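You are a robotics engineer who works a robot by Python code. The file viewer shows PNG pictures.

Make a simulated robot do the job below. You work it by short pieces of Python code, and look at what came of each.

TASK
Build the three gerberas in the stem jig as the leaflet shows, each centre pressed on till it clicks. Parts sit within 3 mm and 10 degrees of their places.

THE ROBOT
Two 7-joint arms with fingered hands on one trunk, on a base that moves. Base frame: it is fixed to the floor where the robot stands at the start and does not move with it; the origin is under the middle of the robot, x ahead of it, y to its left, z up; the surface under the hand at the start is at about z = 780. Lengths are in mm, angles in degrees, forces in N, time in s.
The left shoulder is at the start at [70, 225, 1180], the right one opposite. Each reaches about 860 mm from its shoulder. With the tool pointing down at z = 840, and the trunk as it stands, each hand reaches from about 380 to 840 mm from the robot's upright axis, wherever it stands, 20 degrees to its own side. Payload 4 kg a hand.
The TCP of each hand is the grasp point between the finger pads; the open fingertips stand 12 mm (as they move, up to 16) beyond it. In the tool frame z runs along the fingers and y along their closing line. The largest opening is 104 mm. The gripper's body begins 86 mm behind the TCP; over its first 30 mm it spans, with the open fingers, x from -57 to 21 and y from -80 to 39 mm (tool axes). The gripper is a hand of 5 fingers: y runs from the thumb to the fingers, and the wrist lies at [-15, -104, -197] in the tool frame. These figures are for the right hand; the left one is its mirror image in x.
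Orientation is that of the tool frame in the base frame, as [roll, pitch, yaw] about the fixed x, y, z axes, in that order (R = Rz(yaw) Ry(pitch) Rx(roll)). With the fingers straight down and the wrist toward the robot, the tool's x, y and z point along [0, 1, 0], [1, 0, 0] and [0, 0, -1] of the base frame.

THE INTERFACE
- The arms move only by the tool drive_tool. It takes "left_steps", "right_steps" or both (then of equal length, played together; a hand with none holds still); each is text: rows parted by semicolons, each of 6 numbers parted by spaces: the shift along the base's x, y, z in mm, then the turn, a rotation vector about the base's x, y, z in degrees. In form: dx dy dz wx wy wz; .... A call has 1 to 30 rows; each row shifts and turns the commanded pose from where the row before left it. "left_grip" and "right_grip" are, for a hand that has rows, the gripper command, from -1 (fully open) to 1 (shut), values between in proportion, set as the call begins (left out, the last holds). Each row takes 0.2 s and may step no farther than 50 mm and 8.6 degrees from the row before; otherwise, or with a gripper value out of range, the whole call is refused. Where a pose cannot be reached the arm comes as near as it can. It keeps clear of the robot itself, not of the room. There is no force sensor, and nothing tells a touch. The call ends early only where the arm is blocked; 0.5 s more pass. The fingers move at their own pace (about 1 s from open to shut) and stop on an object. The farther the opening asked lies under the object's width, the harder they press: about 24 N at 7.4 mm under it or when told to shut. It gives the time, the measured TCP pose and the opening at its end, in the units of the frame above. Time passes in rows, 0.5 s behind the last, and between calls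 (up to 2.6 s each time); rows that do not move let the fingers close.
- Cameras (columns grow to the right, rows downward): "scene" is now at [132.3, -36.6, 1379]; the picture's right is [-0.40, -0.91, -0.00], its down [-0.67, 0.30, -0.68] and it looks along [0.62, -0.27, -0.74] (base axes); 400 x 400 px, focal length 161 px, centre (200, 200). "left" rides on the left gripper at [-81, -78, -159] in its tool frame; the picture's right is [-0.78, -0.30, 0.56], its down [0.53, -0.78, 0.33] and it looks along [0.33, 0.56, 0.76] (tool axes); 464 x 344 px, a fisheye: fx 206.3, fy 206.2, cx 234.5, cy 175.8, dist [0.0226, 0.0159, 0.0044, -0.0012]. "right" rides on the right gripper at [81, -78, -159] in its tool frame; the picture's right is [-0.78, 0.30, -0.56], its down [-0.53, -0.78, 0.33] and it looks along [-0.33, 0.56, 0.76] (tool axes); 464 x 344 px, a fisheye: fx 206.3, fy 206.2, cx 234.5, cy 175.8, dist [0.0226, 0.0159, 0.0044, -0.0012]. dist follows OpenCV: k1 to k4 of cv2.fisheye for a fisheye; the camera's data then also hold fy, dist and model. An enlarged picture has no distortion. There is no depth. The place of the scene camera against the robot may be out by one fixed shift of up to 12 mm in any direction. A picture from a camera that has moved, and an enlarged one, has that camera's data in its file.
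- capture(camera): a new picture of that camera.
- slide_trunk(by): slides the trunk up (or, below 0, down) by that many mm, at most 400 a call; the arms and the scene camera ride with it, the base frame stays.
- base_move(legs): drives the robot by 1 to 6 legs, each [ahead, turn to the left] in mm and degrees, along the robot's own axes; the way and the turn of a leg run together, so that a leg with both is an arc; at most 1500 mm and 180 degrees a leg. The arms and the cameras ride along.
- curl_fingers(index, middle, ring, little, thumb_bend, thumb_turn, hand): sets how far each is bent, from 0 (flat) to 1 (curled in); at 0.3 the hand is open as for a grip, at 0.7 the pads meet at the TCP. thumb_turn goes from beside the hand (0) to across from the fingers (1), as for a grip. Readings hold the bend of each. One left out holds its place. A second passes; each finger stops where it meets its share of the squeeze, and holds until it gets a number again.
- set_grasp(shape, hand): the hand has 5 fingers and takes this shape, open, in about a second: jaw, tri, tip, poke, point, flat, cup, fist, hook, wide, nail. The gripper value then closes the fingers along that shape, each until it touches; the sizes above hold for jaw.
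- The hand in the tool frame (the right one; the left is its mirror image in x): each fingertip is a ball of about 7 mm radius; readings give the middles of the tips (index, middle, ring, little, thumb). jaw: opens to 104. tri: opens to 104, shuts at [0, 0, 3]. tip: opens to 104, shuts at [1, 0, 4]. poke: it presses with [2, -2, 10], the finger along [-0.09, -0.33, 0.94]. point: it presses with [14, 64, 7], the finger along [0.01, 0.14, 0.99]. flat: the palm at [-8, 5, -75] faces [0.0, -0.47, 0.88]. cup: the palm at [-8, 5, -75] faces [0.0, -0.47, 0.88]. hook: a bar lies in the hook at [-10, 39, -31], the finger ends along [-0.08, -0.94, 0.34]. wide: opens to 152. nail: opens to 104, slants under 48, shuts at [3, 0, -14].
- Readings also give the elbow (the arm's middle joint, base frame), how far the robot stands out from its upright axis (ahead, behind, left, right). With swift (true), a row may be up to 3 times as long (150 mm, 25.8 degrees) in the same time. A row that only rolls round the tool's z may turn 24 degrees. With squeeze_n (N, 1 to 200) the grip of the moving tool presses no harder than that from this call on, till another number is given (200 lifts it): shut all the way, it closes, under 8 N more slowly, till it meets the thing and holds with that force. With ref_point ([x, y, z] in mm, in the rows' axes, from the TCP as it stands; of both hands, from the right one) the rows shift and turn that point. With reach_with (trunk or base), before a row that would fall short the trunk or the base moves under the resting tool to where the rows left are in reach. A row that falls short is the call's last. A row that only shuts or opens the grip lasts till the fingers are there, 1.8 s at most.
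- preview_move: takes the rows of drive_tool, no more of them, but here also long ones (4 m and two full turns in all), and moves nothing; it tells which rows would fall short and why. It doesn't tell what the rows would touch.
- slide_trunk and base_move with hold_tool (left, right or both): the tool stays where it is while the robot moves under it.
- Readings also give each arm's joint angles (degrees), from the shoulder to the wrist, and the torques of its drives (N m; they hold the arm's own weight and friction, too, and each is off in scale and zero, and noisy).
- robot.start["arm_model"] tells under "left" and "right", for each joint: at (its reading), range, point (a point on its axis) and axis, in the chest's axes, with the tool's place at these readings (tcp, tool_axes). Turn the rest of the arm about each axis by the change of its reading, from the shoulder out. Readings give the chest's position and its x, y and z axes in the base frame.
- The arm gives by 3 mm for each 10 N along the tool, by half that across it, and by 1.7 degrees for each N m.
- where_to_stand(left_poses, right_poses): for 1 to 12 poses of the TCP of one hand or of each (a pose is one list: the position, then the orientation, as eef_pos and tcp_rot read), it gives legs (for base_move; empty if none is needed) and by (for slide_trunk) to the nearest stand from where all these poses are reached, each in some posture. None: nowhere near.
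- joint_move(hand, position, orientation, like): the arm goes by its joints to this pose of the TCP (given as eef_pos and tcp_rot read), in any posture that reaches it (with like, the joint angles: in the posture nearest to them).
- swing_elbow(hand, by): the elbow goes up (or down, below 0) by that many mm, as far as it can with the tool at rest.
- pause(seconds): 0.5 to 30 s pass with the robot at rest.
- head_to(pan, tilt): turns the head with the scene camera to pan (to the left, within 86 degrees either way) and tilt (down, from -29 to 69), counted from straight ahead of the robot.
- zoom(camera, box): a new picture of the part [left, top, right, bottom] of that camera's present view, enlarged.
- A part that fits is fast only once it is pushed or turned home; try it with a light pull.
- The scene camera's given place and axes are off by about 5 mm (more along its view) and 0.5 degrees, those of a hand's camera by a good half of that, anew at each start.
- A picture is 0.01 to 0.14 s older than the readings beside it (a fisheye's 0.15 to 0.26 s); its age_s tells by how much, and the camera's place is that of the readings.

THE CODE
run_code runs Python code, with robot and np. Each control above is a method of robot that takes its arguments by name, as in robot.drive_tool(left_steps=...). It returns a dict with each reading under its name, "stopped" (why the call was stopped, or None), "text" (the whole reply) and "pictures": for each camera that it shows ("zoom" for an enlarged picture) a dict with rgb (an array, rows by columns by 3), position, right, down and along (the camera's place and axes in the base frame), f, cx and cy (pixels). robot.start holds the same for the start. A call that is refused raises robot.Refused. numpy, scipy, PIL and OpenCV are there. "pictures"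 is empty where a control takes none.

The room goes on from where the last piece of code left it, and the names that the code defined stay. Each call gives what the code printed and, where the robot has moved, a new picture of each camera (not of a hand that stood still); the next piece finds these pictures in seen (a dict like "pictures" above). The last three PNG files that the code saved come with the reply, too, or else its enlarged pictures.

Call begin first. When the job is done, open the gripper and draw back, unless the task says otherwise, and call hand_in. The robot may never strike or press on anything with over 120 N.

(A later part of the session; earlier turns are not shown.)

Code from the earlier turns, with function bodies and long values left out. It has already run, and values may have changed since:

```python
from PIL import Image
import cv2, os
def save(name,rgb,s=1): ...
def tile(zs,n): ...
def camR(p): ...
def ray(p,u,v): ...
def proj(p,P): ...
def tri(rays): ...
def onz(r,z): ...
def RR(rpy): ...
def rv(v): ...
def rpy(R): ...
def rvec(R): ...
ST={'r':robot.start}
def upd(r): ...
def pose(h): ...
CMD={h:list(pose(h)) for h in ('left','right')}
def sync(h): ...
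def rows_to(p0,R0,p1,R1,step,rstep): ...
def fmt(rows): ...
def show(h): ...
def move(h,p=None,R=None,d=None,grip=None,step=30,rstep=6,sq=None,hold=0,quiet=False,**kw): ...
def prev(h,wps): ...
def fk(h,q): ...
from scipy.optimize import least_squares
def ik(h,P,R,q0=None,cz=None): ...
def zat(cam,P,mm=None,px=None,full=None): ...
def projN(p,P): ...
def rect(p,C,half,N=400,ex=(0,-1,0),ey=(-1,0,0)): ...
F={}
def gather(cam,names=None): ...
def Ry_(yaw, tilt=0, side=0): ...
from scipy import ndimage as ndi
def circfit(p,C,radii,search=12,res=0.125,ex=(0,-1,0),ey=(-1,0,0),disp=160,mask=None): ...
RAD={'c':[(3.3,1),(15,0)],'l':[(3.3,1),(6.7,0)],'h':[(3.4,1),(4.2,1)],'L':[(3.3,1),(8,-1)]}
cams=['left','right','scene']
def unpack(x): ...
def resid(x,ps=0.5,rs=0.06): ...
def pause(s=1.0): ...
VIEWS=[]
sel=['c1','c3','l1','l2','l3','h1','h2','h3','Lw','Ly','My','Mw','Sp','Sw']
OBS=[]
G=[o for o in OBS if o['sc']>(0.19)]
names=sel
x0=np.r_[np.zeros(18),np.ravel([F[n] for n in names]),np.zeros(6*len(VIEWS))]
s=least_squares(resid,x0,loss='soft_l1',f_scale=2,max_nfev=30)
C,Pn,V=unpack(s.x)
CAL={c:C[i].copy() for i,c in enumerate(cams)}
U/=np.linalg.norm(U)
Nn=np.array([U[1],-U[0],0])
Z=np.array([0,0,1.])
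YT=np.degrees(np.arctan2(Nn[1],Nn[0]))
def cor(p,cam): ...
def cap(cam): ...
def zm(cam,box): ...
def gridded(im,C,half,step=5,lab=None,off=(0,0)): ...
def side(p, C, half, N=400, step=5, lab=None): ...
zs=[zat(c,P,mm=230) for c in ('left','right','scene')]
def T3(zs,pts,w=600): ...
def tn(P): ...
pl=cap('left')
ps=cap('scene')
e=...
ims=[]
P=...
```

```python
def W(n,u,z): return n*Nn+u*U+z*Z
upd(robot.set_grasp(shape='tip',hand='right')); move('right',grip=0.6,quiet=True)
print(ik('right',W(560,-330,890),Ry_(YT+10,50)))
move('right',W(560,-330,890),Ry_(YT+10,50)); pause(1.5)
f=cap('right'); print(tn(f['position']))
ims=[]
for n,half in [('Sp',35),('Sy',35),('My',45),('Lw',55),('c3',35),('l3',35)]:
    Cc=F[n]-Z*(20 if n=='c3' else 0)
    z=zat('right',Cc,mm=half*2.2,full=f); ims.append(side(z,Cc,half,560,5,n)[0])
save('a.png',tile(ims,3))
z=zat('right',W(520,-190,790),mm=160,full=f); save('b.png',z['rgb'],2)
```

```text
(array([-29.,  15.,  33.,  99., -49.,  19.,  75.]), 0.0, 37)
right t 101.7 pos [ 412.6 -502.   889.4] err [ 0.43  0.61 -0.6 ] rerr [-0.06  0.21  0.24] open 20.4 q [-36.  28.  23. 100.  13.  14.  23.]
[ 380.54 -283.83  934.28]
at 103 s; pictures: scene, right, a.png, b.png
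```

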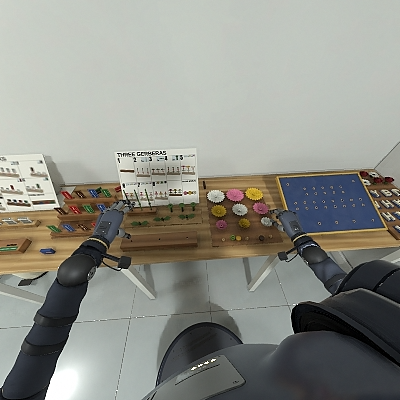

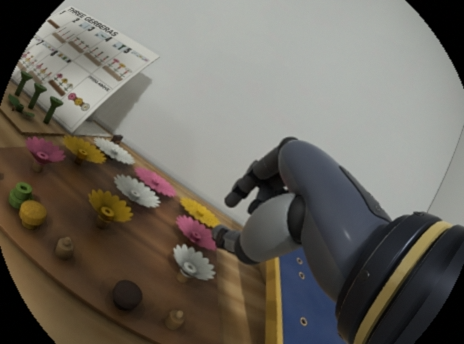

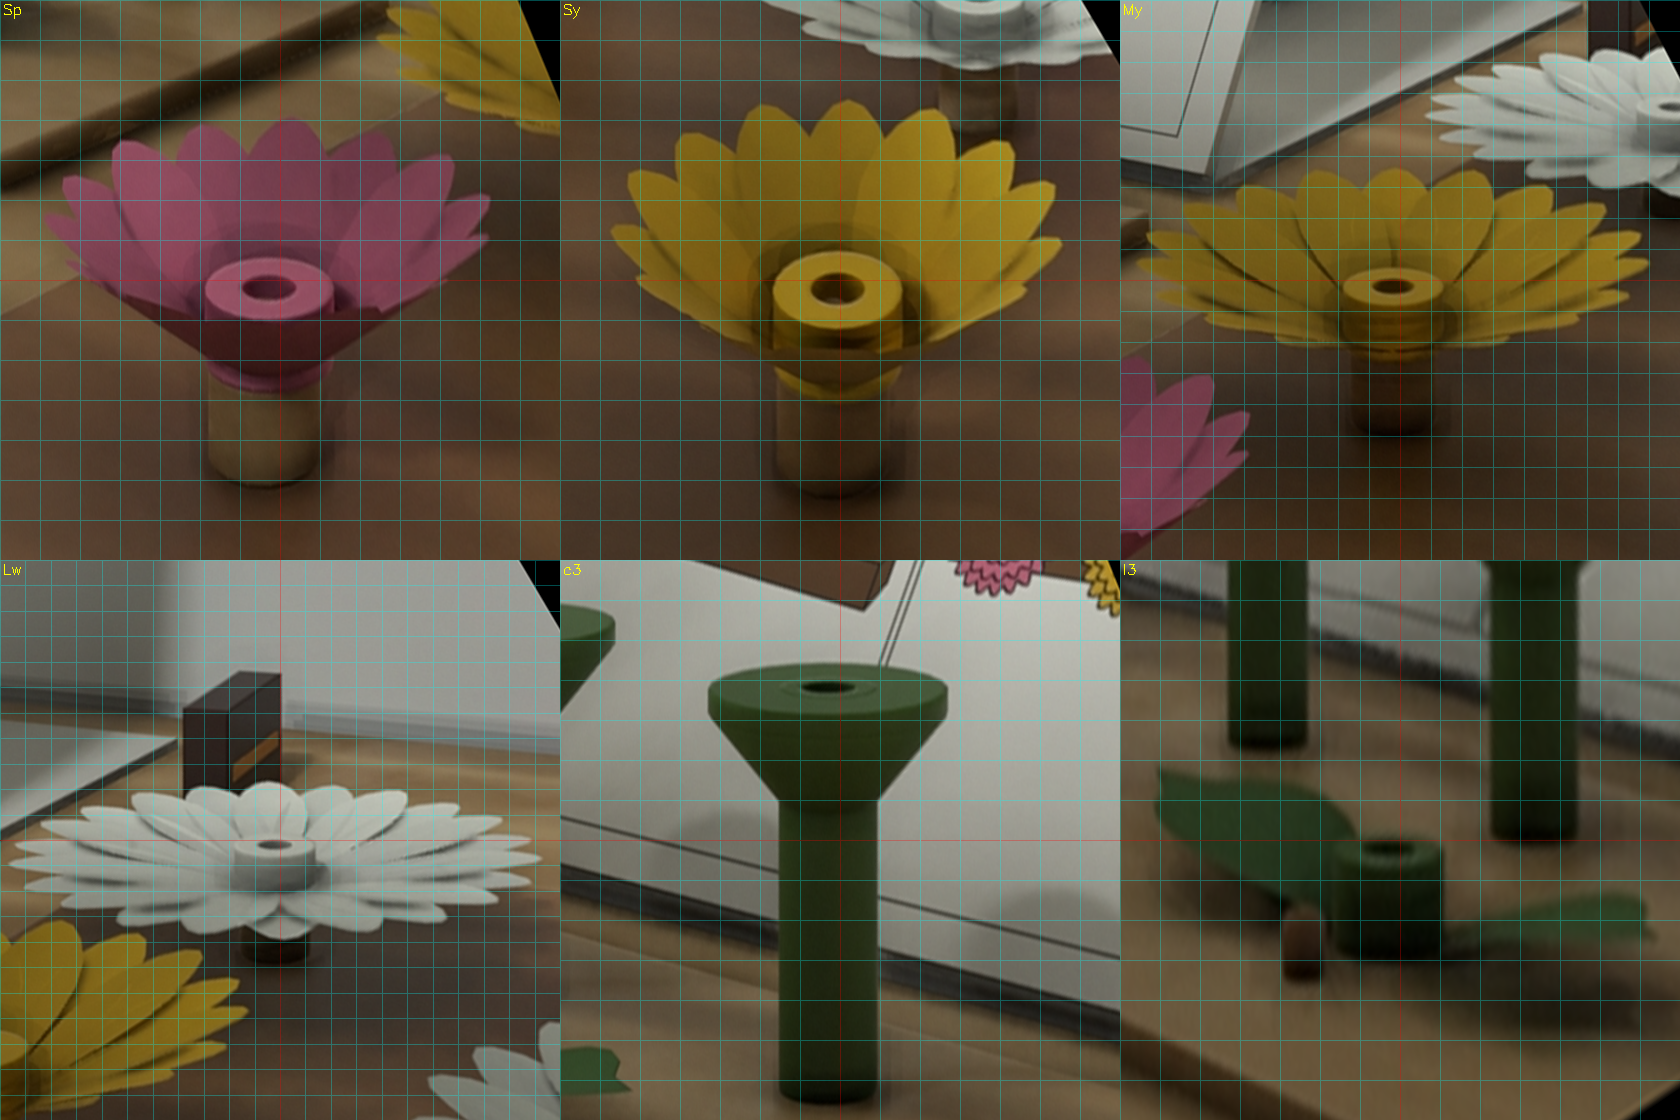

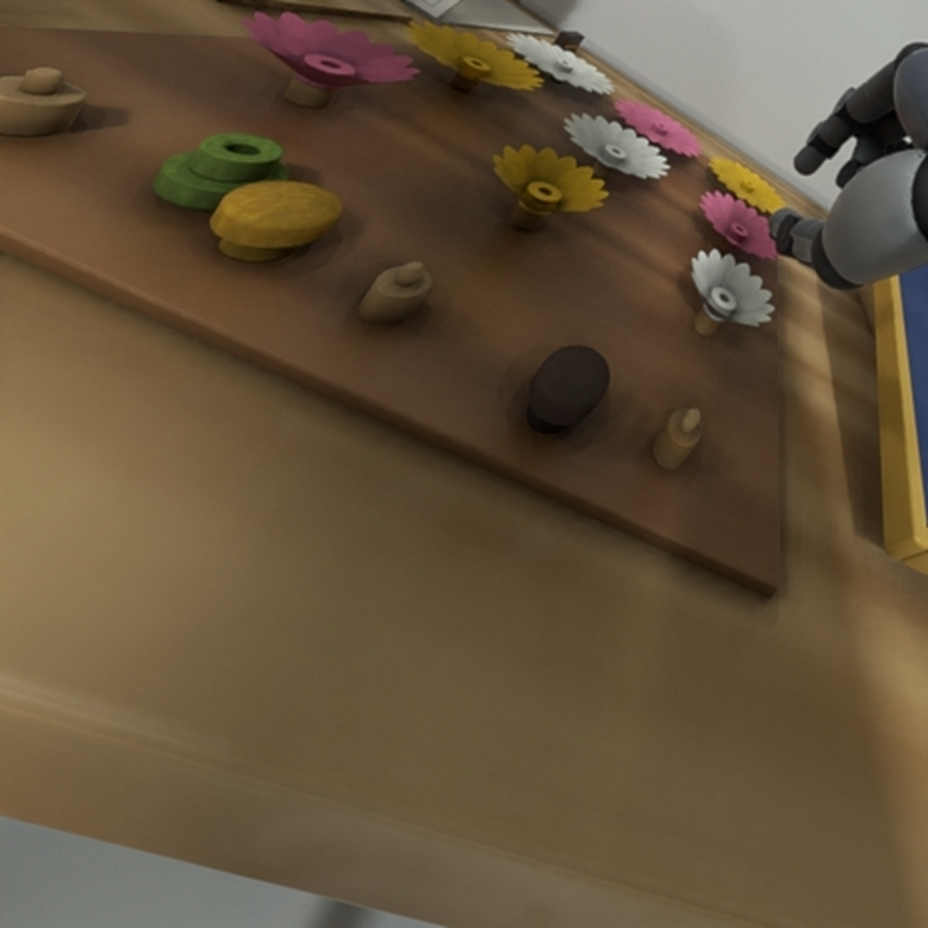

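```python
move('right',W(480,-300,1000),Ry_(YT+20,30),quiet=True)
move('left',W(520,330,1060),Ry_(YT-10,10),quiet=True); pause(1.5)
f=cap('left'); Cc=W(660,330,784)
z=zat('left',Cc,px=200,full=f)
s=zat('scene',Cc,px=130)
save('a.png',tile([gridded(rect(p,Cc,250,800,-U,-Nn),Cc,250,50) for p in (z,s)],2))
def Rh(yaw,hand='left'):
    zz=np.array([np.cos(np.radians(yaw)),np.sin(np.radians(yaw)),0]); yy=np.cross(Z,zz)*(1 if hand=='left' else -1)
    return np.array([np.cross(yy,zz),yy,zz]).T
for dy in (0,-15,-30,-45):
    print(dy)
    for P in (W(712,340,925),W(712,240,925),W(524,306,930),W(524,181,930),W(524,56,930)):
        print('  ',tn(P),ik('left',P,Rh(YT+dy)))
```

```text
0
   [712. 340. 925.] (array([ 50., -17.,  14.,   7.,  27.,  46.,  47.]), 2.7, 5)
   [712. 240. 925.] (array([ 48., -23., -34.,   7.,  79.,  55.,  38.]), 9.3, 0)
   [524. 306. 930.] (array([  9.,  10., -42.,  85., 100.,  57.,   6.]), 0.0, 33)
   [524. 181. 930.] (array([ 12.,  -0., -56.,  78.,  98.,  71.,   5.]), 0.0, 23)
   [524.  56. 930.] (array([  5., -17., -54.,  74., -90., -71., 172.]), 43.5, 0)
-15
   [712. 340. 925.] (array([ 45.,  -0., -54.,  28.,  90.,  36.,  46.]), 0.0, 23)
   [712. 240. 925.] (array([ 44.,  -8., -60.,  29.,  99.,  44.,  36.]), 0.0, 15)
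   [524. 306. 930.] (array([  7.,  17., -38.,  89., 100.,  38.,  10.]), 0.0, 40)
   [524. 181. 930.] (array([ 10.,   8., -54.,  86., 100.,  54.,   6.]), 0.0, 31)
   [524.  56. 930.] (array([ 14.,  -5., -67.,  73.,  99.,  67.,   6.]), 0.0, 18)
-30
   [712. 340. 925.] (array([ 48.,   5., -63.,  25.,  66.,  29.,  78.]), 0.0, 23)
   [712. 240. 925.] (array([ 44.,  -0., -63.,  34.,  85.,  31.,  52.]), 0.0, 23)
   [524. 306. 930.] (array([  6.,  21., -32.,  88.,  87.,  17.,  25.]), 0.0, 44)
   [524. 181. 930.] (array([  9.,  15., -50.,  89.,  99.,  35.,  10.]), 0.0, 38)
   [524.  56. 930.] (array([ 14.,   3., -65.,  81., 100.,  50.,   7.]), 0.0, 26)
-45
   [712. 340. 925.] (array([ 56.,   2., -91.,   7.,  52.,  39., 118.]), 10.7, 5)
   [712. 240. 925.] (array([ 50.,   1., -72.,  23.,  51.,  30.,  96.]), 0.0, 21)
   [524. 306. 930.] (array([  4.,   7.,  -6.,  83., 107., -24., -10.]), 0.0, 30)
   [524. 181. 930.] (array([ 10.,  19., -44.,  88.,  82.,  14.,  30.]), 0.0, 42)
   [524.  56. 930.] (array([ 15.,  10., -61.,  84.,  98.,  31.,  12.]), 0.0, 33)
at 108 s; pictures: scene, right, left, a.png
```

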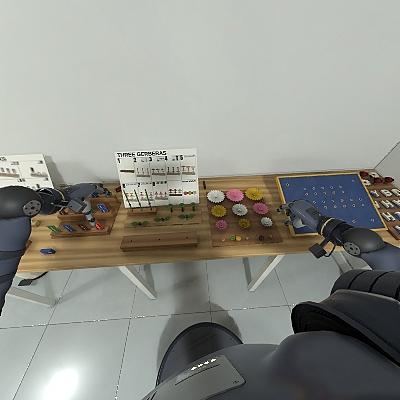

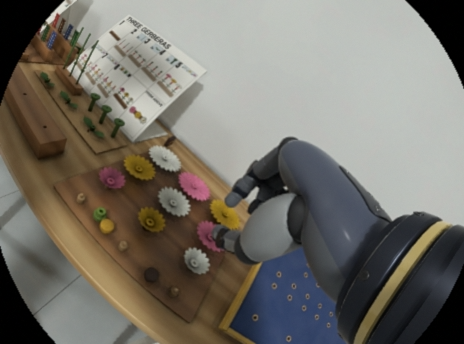

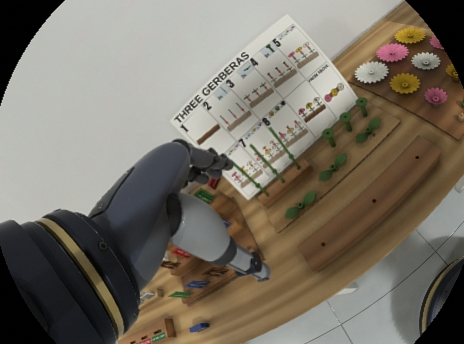

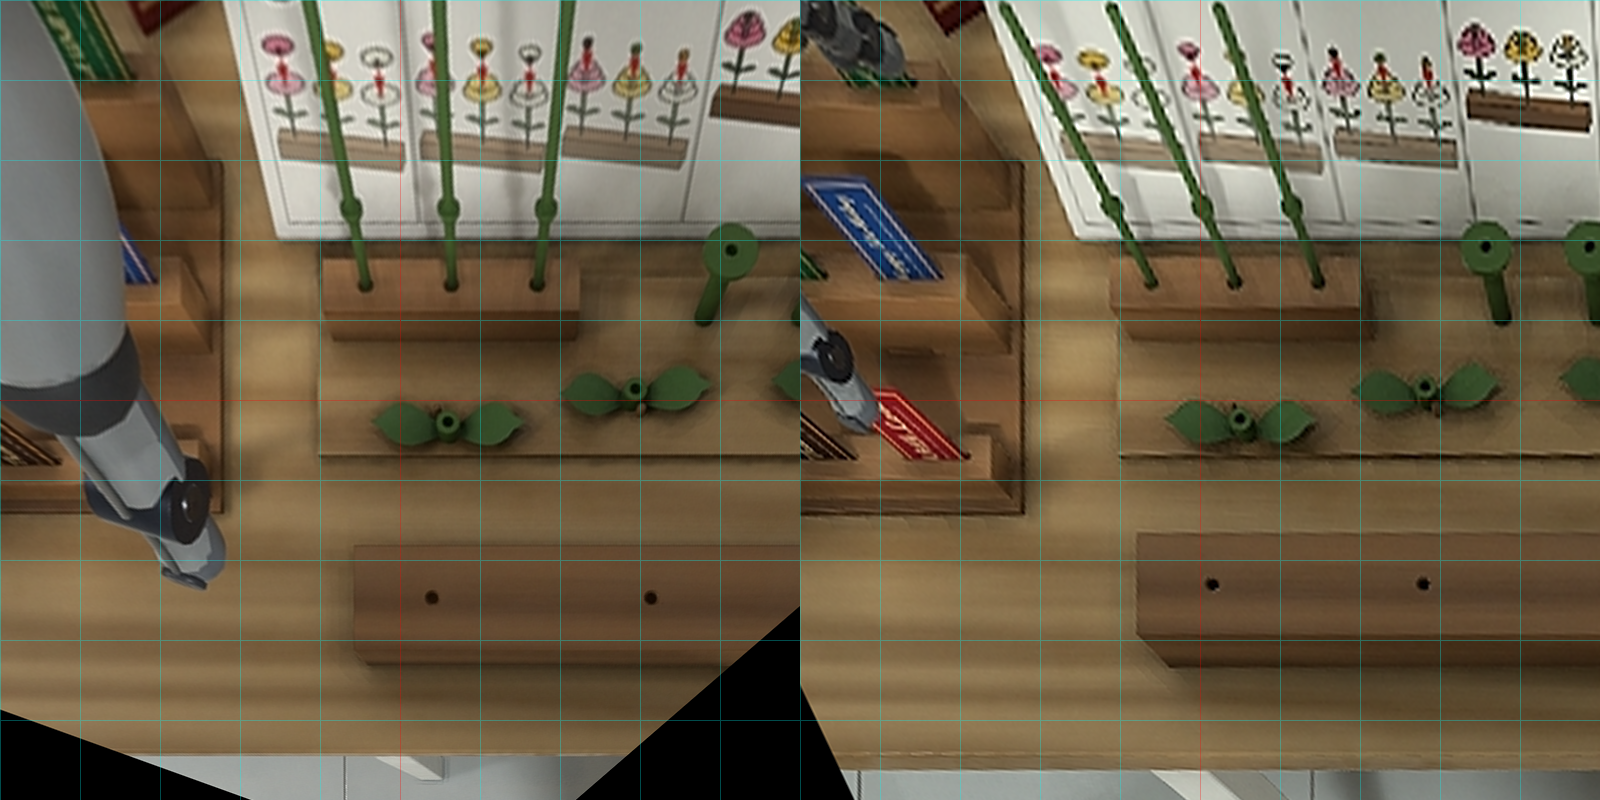

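```python
def trunk(by):
    r=upd(robot.slide_trunk(by=by))
    for h in CMD: CMD[h][0]=CMD[h][0]+Z*by
    pause(1)
    for h in CMD: show(h)
def gopen(mm): return float(np.clip(1-mm/52,-1,1))
def green(im):
    im=im.astype(np.float32); return (im[...,1]-np.maximum(im[...,0],im[...,2]))/(im[...,1]+8)
def stemrays(p,P,z0,z1,w=14,res=0.15,dia=6,tilt=(0,0),tol=1.2,thr=0.1):
    Cc=np.array([P[0],P[1],(z0+z1)/2]); d=Cc-p['position']; d[2]=0; d/=np.linalg.norm(d); ex=np.array([d[1],-d[0],0])
    gx=np.arange(-w,w,res); gz=np.arange(z1,z0,-0.5)
    PP=np.array([P[0],P[1],0])+gx[None,:,None]*ex+gz[:,None,None]*Z+(gz[:,None,None]-P[2])*np.array([tilt[0],tilt[1],0])
    u,v=projN(p,PP); im=cv2.remap(p['rgb'],(u-.5).astype(np.float32),(v-.5).astype(np.float32),cv2.INTER_CUBIC)
    g=cv2.GaussianBlur(green(im),(0,0),1)>thr; out=[]
    for j in range(len(gz)):
        l,n=ndi.label(g[j])
        c=[np.where(l==k+1)[0] for k in range(n)]; c=[a for a in c if abs(len(a)*res-dia)<tol and a[0]>0 and a[-1]<len(gx)-1]
        if len(c)==1:
            Q=PP[j,c[0]].mean(0); out.append((p['position'],(Q-p['position'])/np.linalg.norm(Q-p['position'])))
    return out
def linefit(rayss,P):
    O=np.array([r[0] for rs in rayss for r in rs]); D=np.array([r[1] for rs in rayss for r in rs])
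    def f(x):
        a=np.array([x[2],x[3],1]); n=np.cross(D,a); n/=np.linalg.norm(n,axis=1)[:,None]
        return ((np.array([x[0],x[1],P[2]])-O)*n).sum(1)
    s=least_squares(f,[P[0],P[1],0,0],loss='soft_l1',f_scale=0.2)
    k=np.cumsum([0]+[len(r) for r in rayss])
    return np.array([s.x[0],s.x[1],P[2]]),np.array([s.x[2],s.x[3],1]),[(k[i+1]-k[i],round(float(np.mean(s.fun[k[i]:k[i+1]])),2),round(float(np.std(s.fun[k[i]:k[i+1]])),2)) for i in range(len(rayss)) if k[i+1]>k[i]]
move('left',W(560,330,1100),Ry_(YT-25,30),quiet=True)
move('right',W(500,-100,1080),Ry_(YT+50,35),quiet=True)
trunk(-100)
upd(robot.set_grasp(shape='tri',hand='left'))
RS=Rh(YT-25)
move('left',W(600,360,980),RS,grip=gopen(34),rstep=5)
move('right',W(560,20,950),Ry_(YT+50,35)); pause(1.5)
print(ST['r']['left_fingertips'],ST['r']['left_elbow'])
zs=[zat(c,W(711,290,890),mm=200) for c in ('left','right','scene')]
for k in '123':
    P=(F['t'+k]+F['k'+k])/2; P[2]=930
    rs=[stemrays(z,P,820,955) for z in zs]; print([len(r) for r in rs])
    a,b,e=linefit(rs,P); print(k,tn(a),tn(b),e)
save('a.png',tile([np.array(Image.fromarray(z['rgb']).resize((600,600))) for z in zs],3))
```

```text
left t 114.2 pos [ 639.2  117.6 1003.2] err [-0.17  0.55  3.2 ] rerr [ 0.07 -0.07  0.14] open 103.8 q [ 41.  30. -24.  98.  63. -56. -16.]
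right t 114.2 pos [ 434.1 -265.6  978. ] err [-0.91  0.41 -2.  ] rerr [ 0.04  0.14 -0.16] open 20.3 q [-30.  54.  24. 138.  66. -34.  -5.]
left t 119.8 pos [687.9 132.9 979.8] err [ 0.64  1.45 -0.2 ] rerr [0.22 0.2  0.14] open 35.1 q [ 16.  -5.  -0.  96.  16. -24.  70.]
right t 121.4 pos [ 532.5 -173.6  946.9] err [-0.16  0.4  -3.1 ] rerr [ 0.04  0.14 -0.16] open 20.3 q [  7.  39. -12. 126.  40. -44.   5.]
[[-8.5, 24.1, 3.4], [8.2, 23.3, 3.9], [25.2, -7.4, -55.2], [36.0, -7.9, -61.8], [0.0, -24.4, 2.6]] [178.4, 197.8, 870.1]
[91, 179, 230]
1 [713.48 341.2  930.  ] [ 0.02 -0.04  1.  ] [(np.int64(91), -0.25, 0.2), (np.int64(179), -0.06, 0.66), (np.int64(230), 0.24, 0.23)]
[245, 219, 231]
2 [713.33 291.16 930.  ] [ 0.03 -0.03  1.  ] [(np.int64(245), -0.09, 0.07), (np.int64(219), -0.21, 0.06), (np.int64(231), 0.49, 0.09)]
[238, 237, 230]
3 [713.41 241.22 930.  ] [ 0.03 -0.03  1.  ] [(np.int64(238), -0.09, 0.08), (np.int64(237), -0.19, 0.07), (np.int64(230), 0.5, 0.11)]
at 123 s; pictures: scene, right, left, a.png
```

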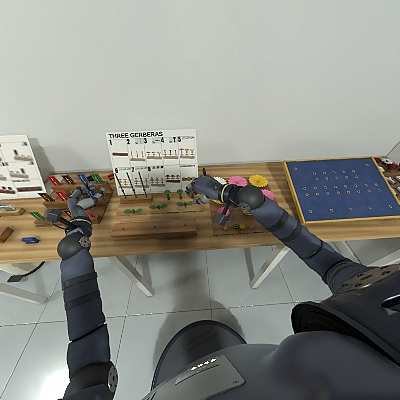

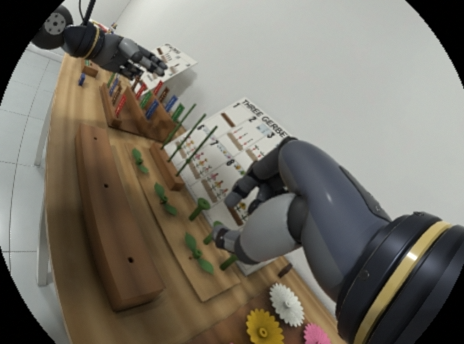

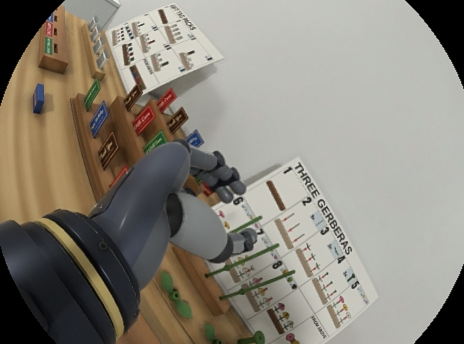

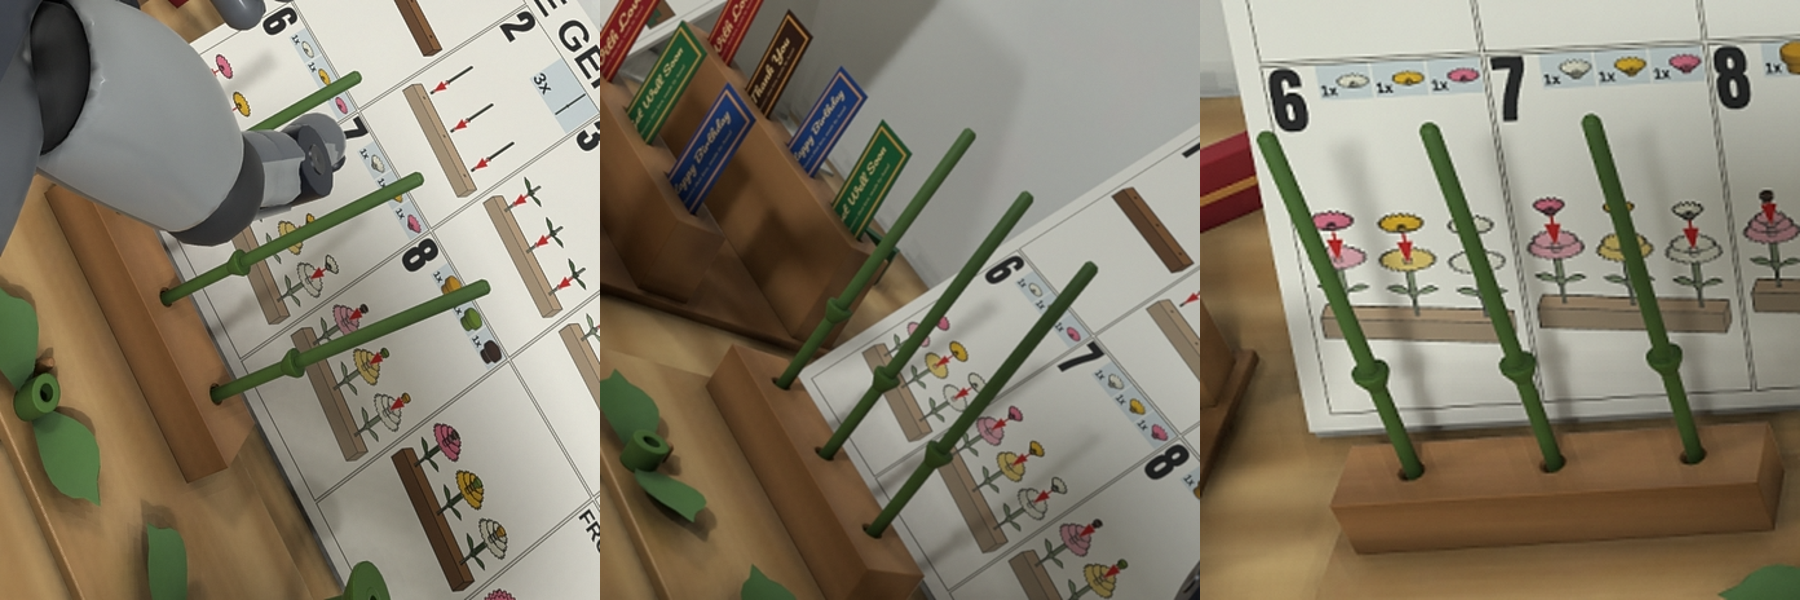

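```python
def align(a,b=Z):
    a=np.array(a,float)/np.linalg.norm(a); c=np.cross(b,a); s=np.linalg.norm(c)
    return np.eye(3) if s<1e-9 else rv(c/s*np.degrees(np.arctan2(s,a@b)))
def settle(h,P,R=None,n=2,tol=0.6,step=10,**kw):
    # go to P, then take out the steady offset between command and reading
    R=CMD[h][1] if R is None else R
    move(h,np.array(P)-OFF[h],R,quiet=True,step=step,**kw); pause(0.6)
    for i in range(n):
        e=pose(h)[0]-P
        if np.linalg.norm(e)<tol*1.8: break
        OFF[h]=OFF[h]+0.7*e; move(h,np.array(P)-OFF[h],R,quiet=True,step=step); pause(0.6)
    print(h,'at',tn(pose(h)[0]),'miss',tn(pose(h)[0]-P),'rerr',rvec(pose(h)[1]@R.T),'open',ST['r'][h+'_opening'],'q',np.round(ST['r'][h+'_joint angles']),'elb',np.round(tn(np.array(ST['r'][h+'_elbow']))))
OFF={'left':np.zeros(3),'right':np.zeros(3)}
def tips(h):
    P,R=pose(h); return P+np.array(ST['r'][h+'_fingertips'])@R.T
def look(P,mm,cams=('left','right','scene'),name='a.png',w=600):
    zs=[zat(c,P,mm=mm) for c in cams]
    save(name,tile([np.array(Image.fromarray(z['rgb']).resize((w,w),Image.LANCZOS)) if z else np.zeros((w,w,3),np.uint8) for z in zs],len(cams))); return zs
ax=W(0.03,-0.03,1); SP={k:W(713.4,u,930) for k,u in zip('123',(341.2,291.2,241.2))}
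Rg=align(ax)@RS; Pg=SP['1']-5*ax-3.2*Rg[:,2]
move('left',Pg-70*Rg[:,2],Rg,step=20); 
settle('left',Pg-25*Rg[:,2]); settle('left',Pg)
zs=look(Pg,90)
```

```text
left t 124.2 pos [736.7 127.1 928.4] err [1.15 0.32 0.48] rerr [-0.24  0.18 -0.06] open 35.1 q [ 23.   0.  -6.  78.  13. -12.  77.]
left at [688.06 352.94 926.4 ] miss [ 0.35 -0.31  0.28] rerr [-0.15  0.22  0.24] open 35.1 q [29. -4. -7. 68.  3. -8. 85.] elb [161. 274. 902.]
left at [709.49 343.01 925.8 ] miss [-0.87  0.31  0.67] rerr [-0.11  0.14  0.14] open 35.1 q [ 33.  -5.  -7.  61. -10.  -6.  98.] elb [181. 272. 913.]
at 132 s; pictures: scene, left, a.png
```

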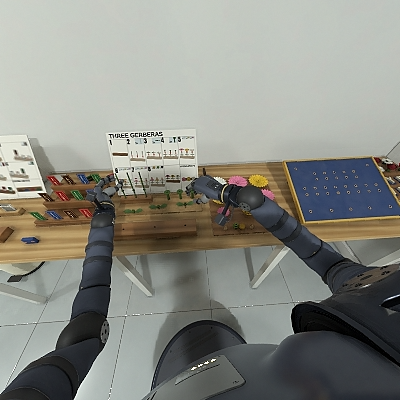

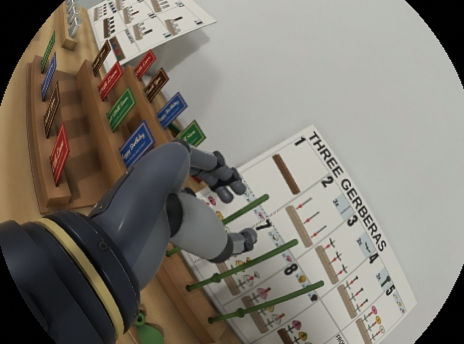

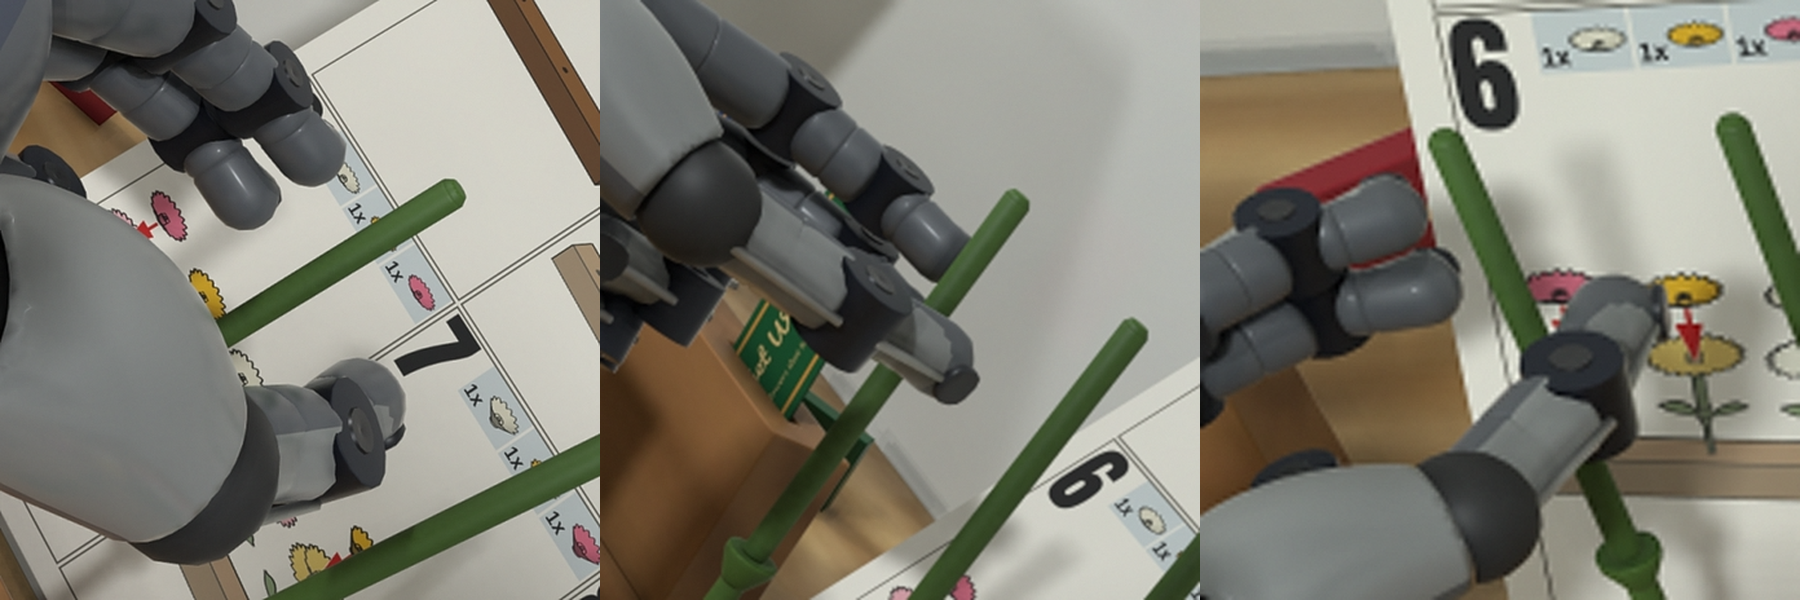

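```python
def overlay(z,pts,rad=7,w=600,col=(255,0,0)):
    im=np.array(Image.fromarray(z['rgb']).resize((w,w),Image.LANCZOS)); k=w/z['rgb'].shape[0]
    for P in pts:
        u,v=proj(z,P)*k; rr=rad*z['f']*k/((P-z['position'])@z['along'])
        cv2.circle(im,(int(u),int(v)),int(rr),col,1); cv2.circle(im,(int(u),int(v)),2,col,-1)
    return im
T=tips('left')[[0,1,4]]
save('b.png',tile([overlay(z,T) for z in zs],3))
move('left',d=Rg[:,2]*0.8,quiet=True)
move('left',grip=1,sq=12,hold=6); pause(0.8); print(ST['r']['left_fingertips'])
zs=look(Pg-Z*25,130)
rs=[stemrays(z,SP['1'],820,955,tilt=ax[:2]) for z in zs]; a,b,e=linefit(rs,SP['1']); print(tn(a),tn(b)*100,e)
```

```text
left t 135.4 pos [785.3  75.2 925.6] err [ 0.54 -0.86  1.41] rerr [-0.11  0.14  0.14] open 0.1 q [ 33.  -6.  -7.  61. -10.  -6.  98.]
[[-8.4, 5.3, 3.5], [8.2, 5.0, 4.3], [24.6, -5.2, -65.2], [36.8, -5.6, -70.9], [-0.4, -10.2, 2.6]]
[711.54 337.83 930.  ] [  1.91  -5.98 100.  ] [(np.int64(81), -0.31, 0.2), (np.int64(201), -0.11, 0.19), (np.int64(171), 0.23, 0.14)]
at 136 s; pictures: scene, left, b.png, a.png
```

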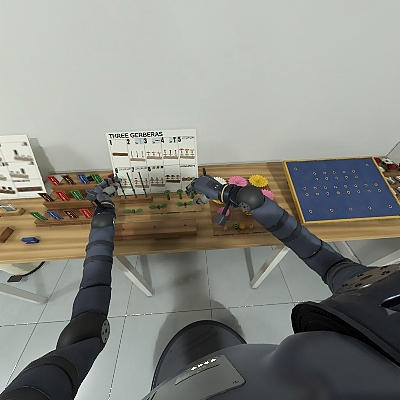

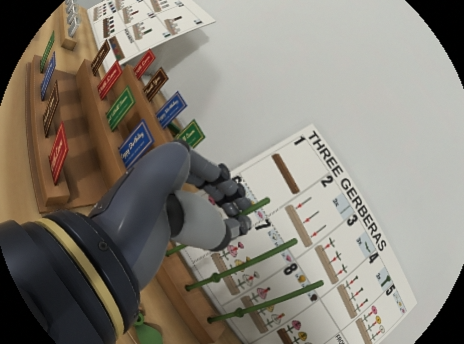

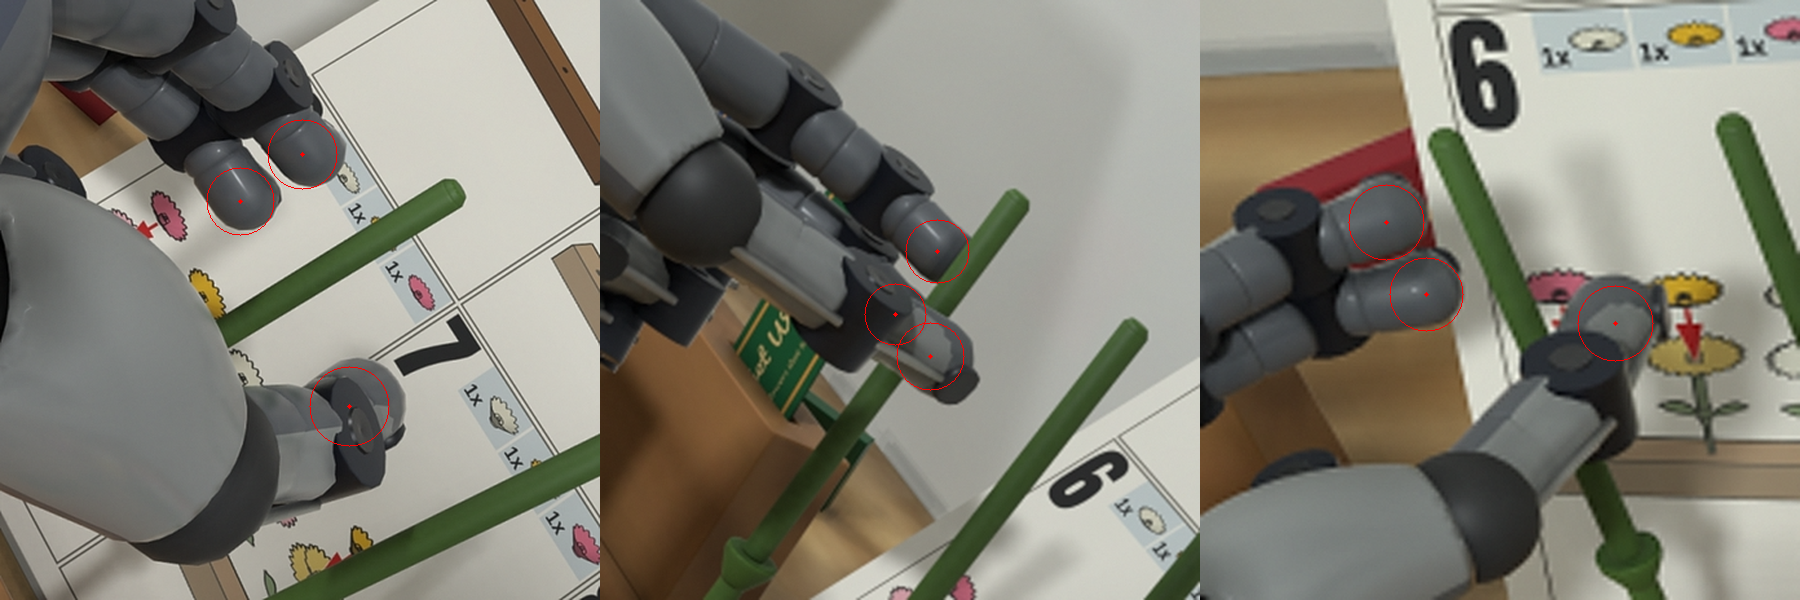

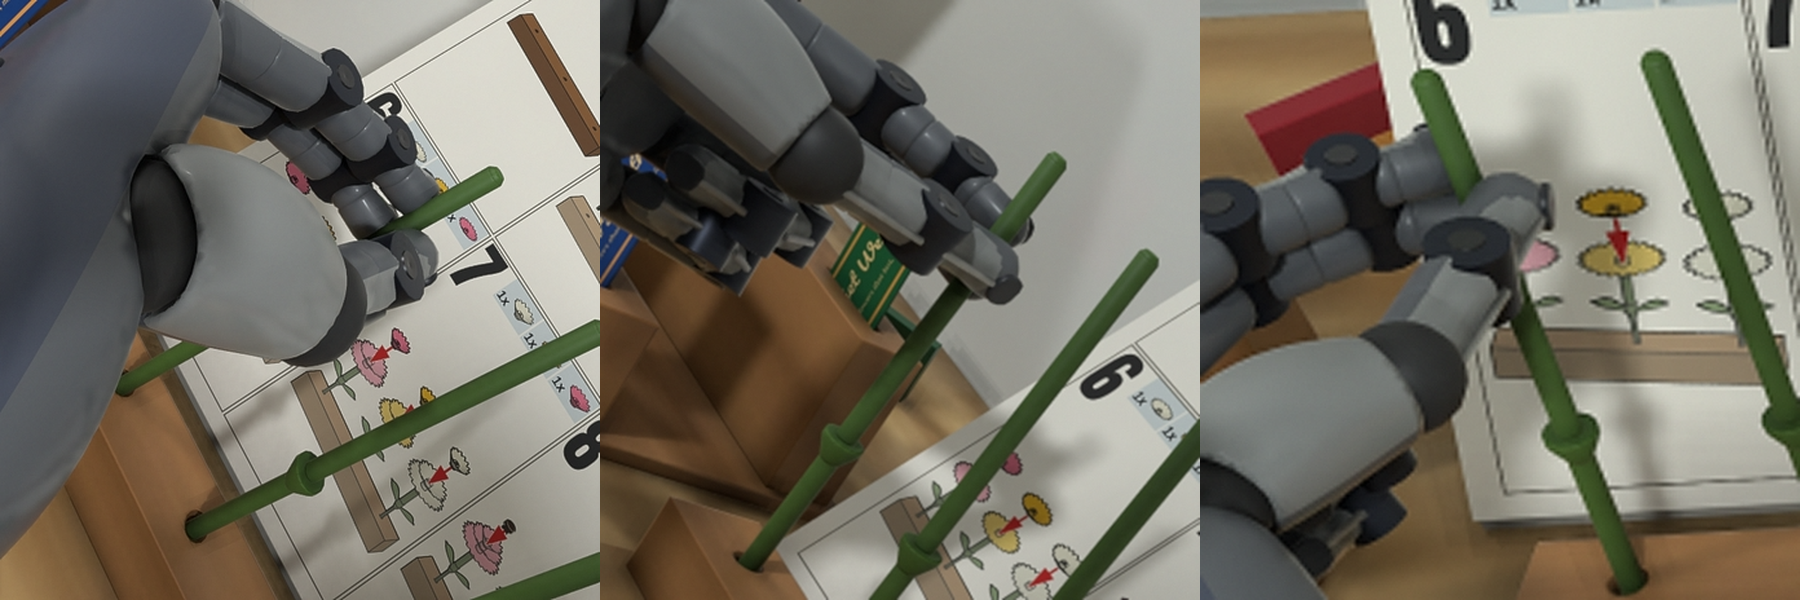

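```python
move('left',d=W(0.5,4,0),quiet=True)
move('left',d=W(0.02,-0.025,1)*40,step=6,quiet=True)
move('left',d=Z*35,step=10); pause(1)
P,R=pose('left')
zs=look(P-Z*55,200)
rs=[stemrays(z,P+R[:,2]*2,P[2]-140,P[2]+35,w=18) for z in zs]; a,b,e=linefit(rs,P); print(tn(a),tn(b)*100,e, R.T@(a-P),R.T@b*100)
```

```text
left t 139.8 pos [ 787.4   77.6 1001.3] err [ 0.39 -0.83  2.11] rerr [-0.11  0.14  0.14] open 0.2 q [ 36.   1. -17.  71. -14. -19. 112.]
[ 712.95  341.41 1000.8 ] [ 11.02  -1.6  100.  ] [(np.int64(154), -0.37, 0.31), (np.int64(253), -0.22, 0.19), (np.int64(261), 0.57, 0.13)] [-0.09 -2.33  1.48] [-100.31    4.33    6.64]
at 141 s; pictures: scene, left, a.png
```

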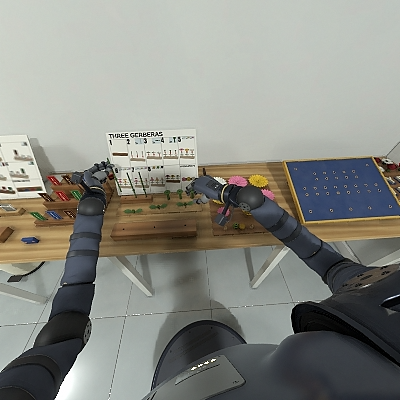

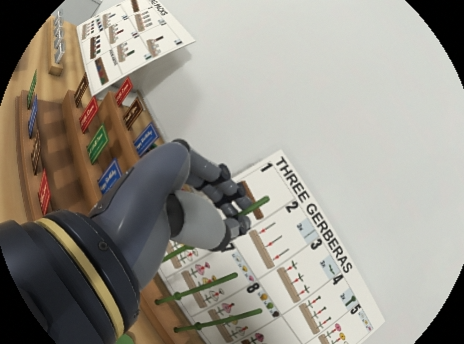

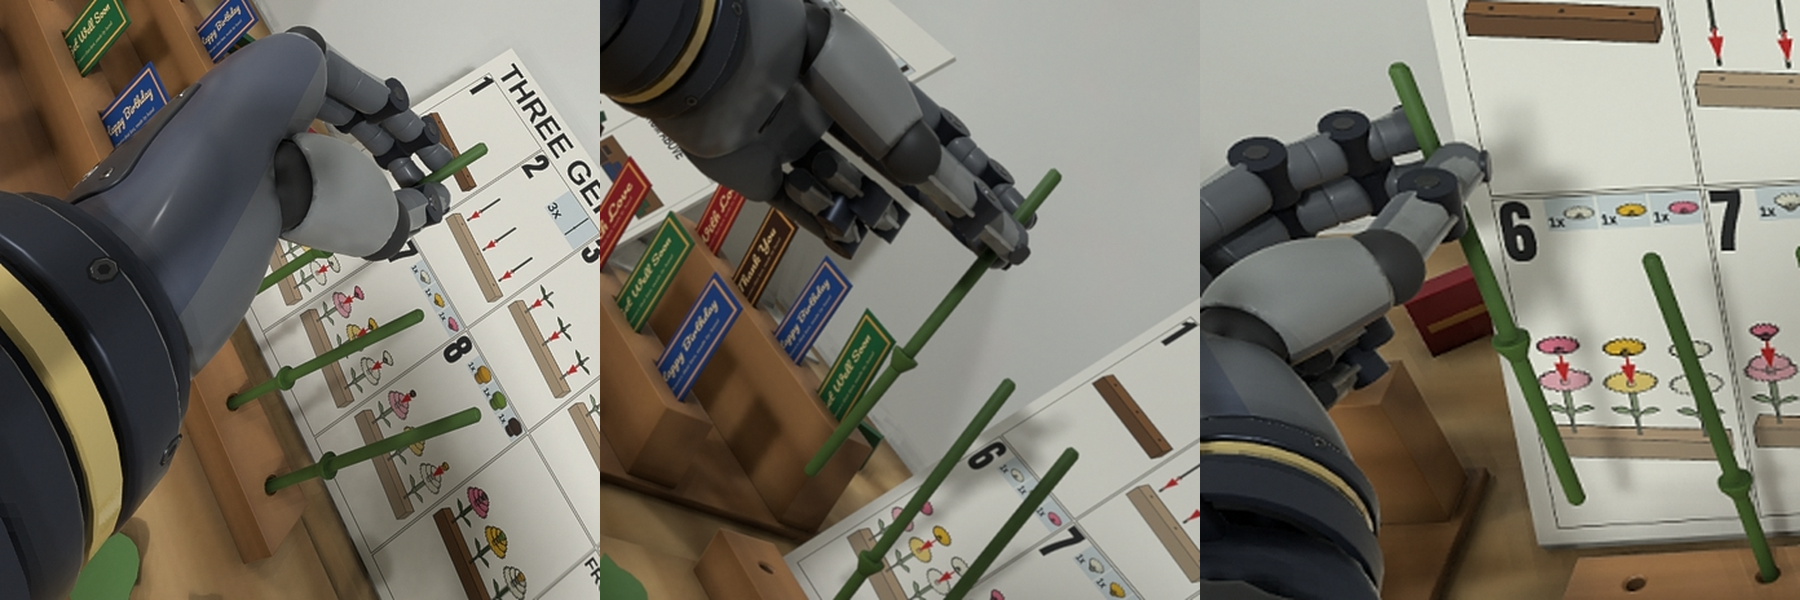

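```python
def endfit(z,a,b,zr,sign=-1,thr=0.1):
    # z where the green ends along the line (sign -1: lower end)
    gz=np.arange(zr[0],zr[1],0.1); PP=a+(gz[:,None]-a[2])*b; u,v=projN(z,PP)
    im=cv2.remap(z['rgb'],(u[None]-.5).astype(np.float32),(v[None]-.5).astype(np.float32),cv2.INTER_LINEAR)
    g=ndi.gaussian_filter1d(green(im)[0],2)>thr; i=np.where(g)[0]
    return gz[i[0]] if sign<0 else gz[i[-1]]
for z in zs[1:]:
    d=a-Z*135-z['position']; el=np.arctan2(-d[2],np.hypot(d[0],d[1])); print(endfit(z,a,b,(840,900)),endfit(z,a,b,(1020,1060),1),np.degrees(el),2.4*np.tan(el))
save('b.png',tile([side(z,a+b*(-135),20,500)[0] for z in zs[1:]]+[side(zs[1],a+b*(-60),20,500)[0]],3))
held=dict(a=R.T@(a-P),b=R.T@b/np.linalg.norm(b))
move('right',W(600,-110,900),Ry_(YT+55,40))
Rp=align(b).T@CMD['left'][1]
move('left',W(600,341,1000),Rp,step=20,rstep=2,quiet=True)
settle('left',F['h3']+Z*160-Rp@held['a'],step=25)
P,R=pose('left')
zs=look(P-Z*70,220)
rs=[stemrays(z,P+R@held['a'],P[2]-140,P[2]+35,w=18) for z in zs]; a,b,e=linefit(rs,P); print(tn(a),tn(b)*100,e, R.T@(a-P),R.T@b*100)
```

```text
865.5000000000058 1032.4000000000028 18.711874703170114 0.8129096147876501
865.3000000000058 1033.9000000000033 37.88238656450299 1.867164396027279
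right t 142.5 pos [ 524.1 -309.2  897.8] err [-1.36  0.63 -2.2 ] rerr [-0.03  0.22 -0.06] open 20.3 q [-10.  55.   1. 107. 110. -26. -58.]
left at [524.29  58.25 980.6 ] miss [-0.01 -0.52  0.64] rerr [0.01 0.24 0.15] open 0.5 q [ 14.  -1. -59. 102. -70. -55. 159.] elb [ 83. 243. 862.]
[524.45  54.8  980.6 ] [  0.92  -4.05 100.  ] [(np.int64(60), -0.09, 0.65), (np.int64(35), -0.36, 2.21), (np.int64(47), 0.53, 2.17)] [-0.03 -3.06  1.59] [-99.69   1.05   8.85]
at 150 s; pictures: scene, right, left, b.png, a.png
```

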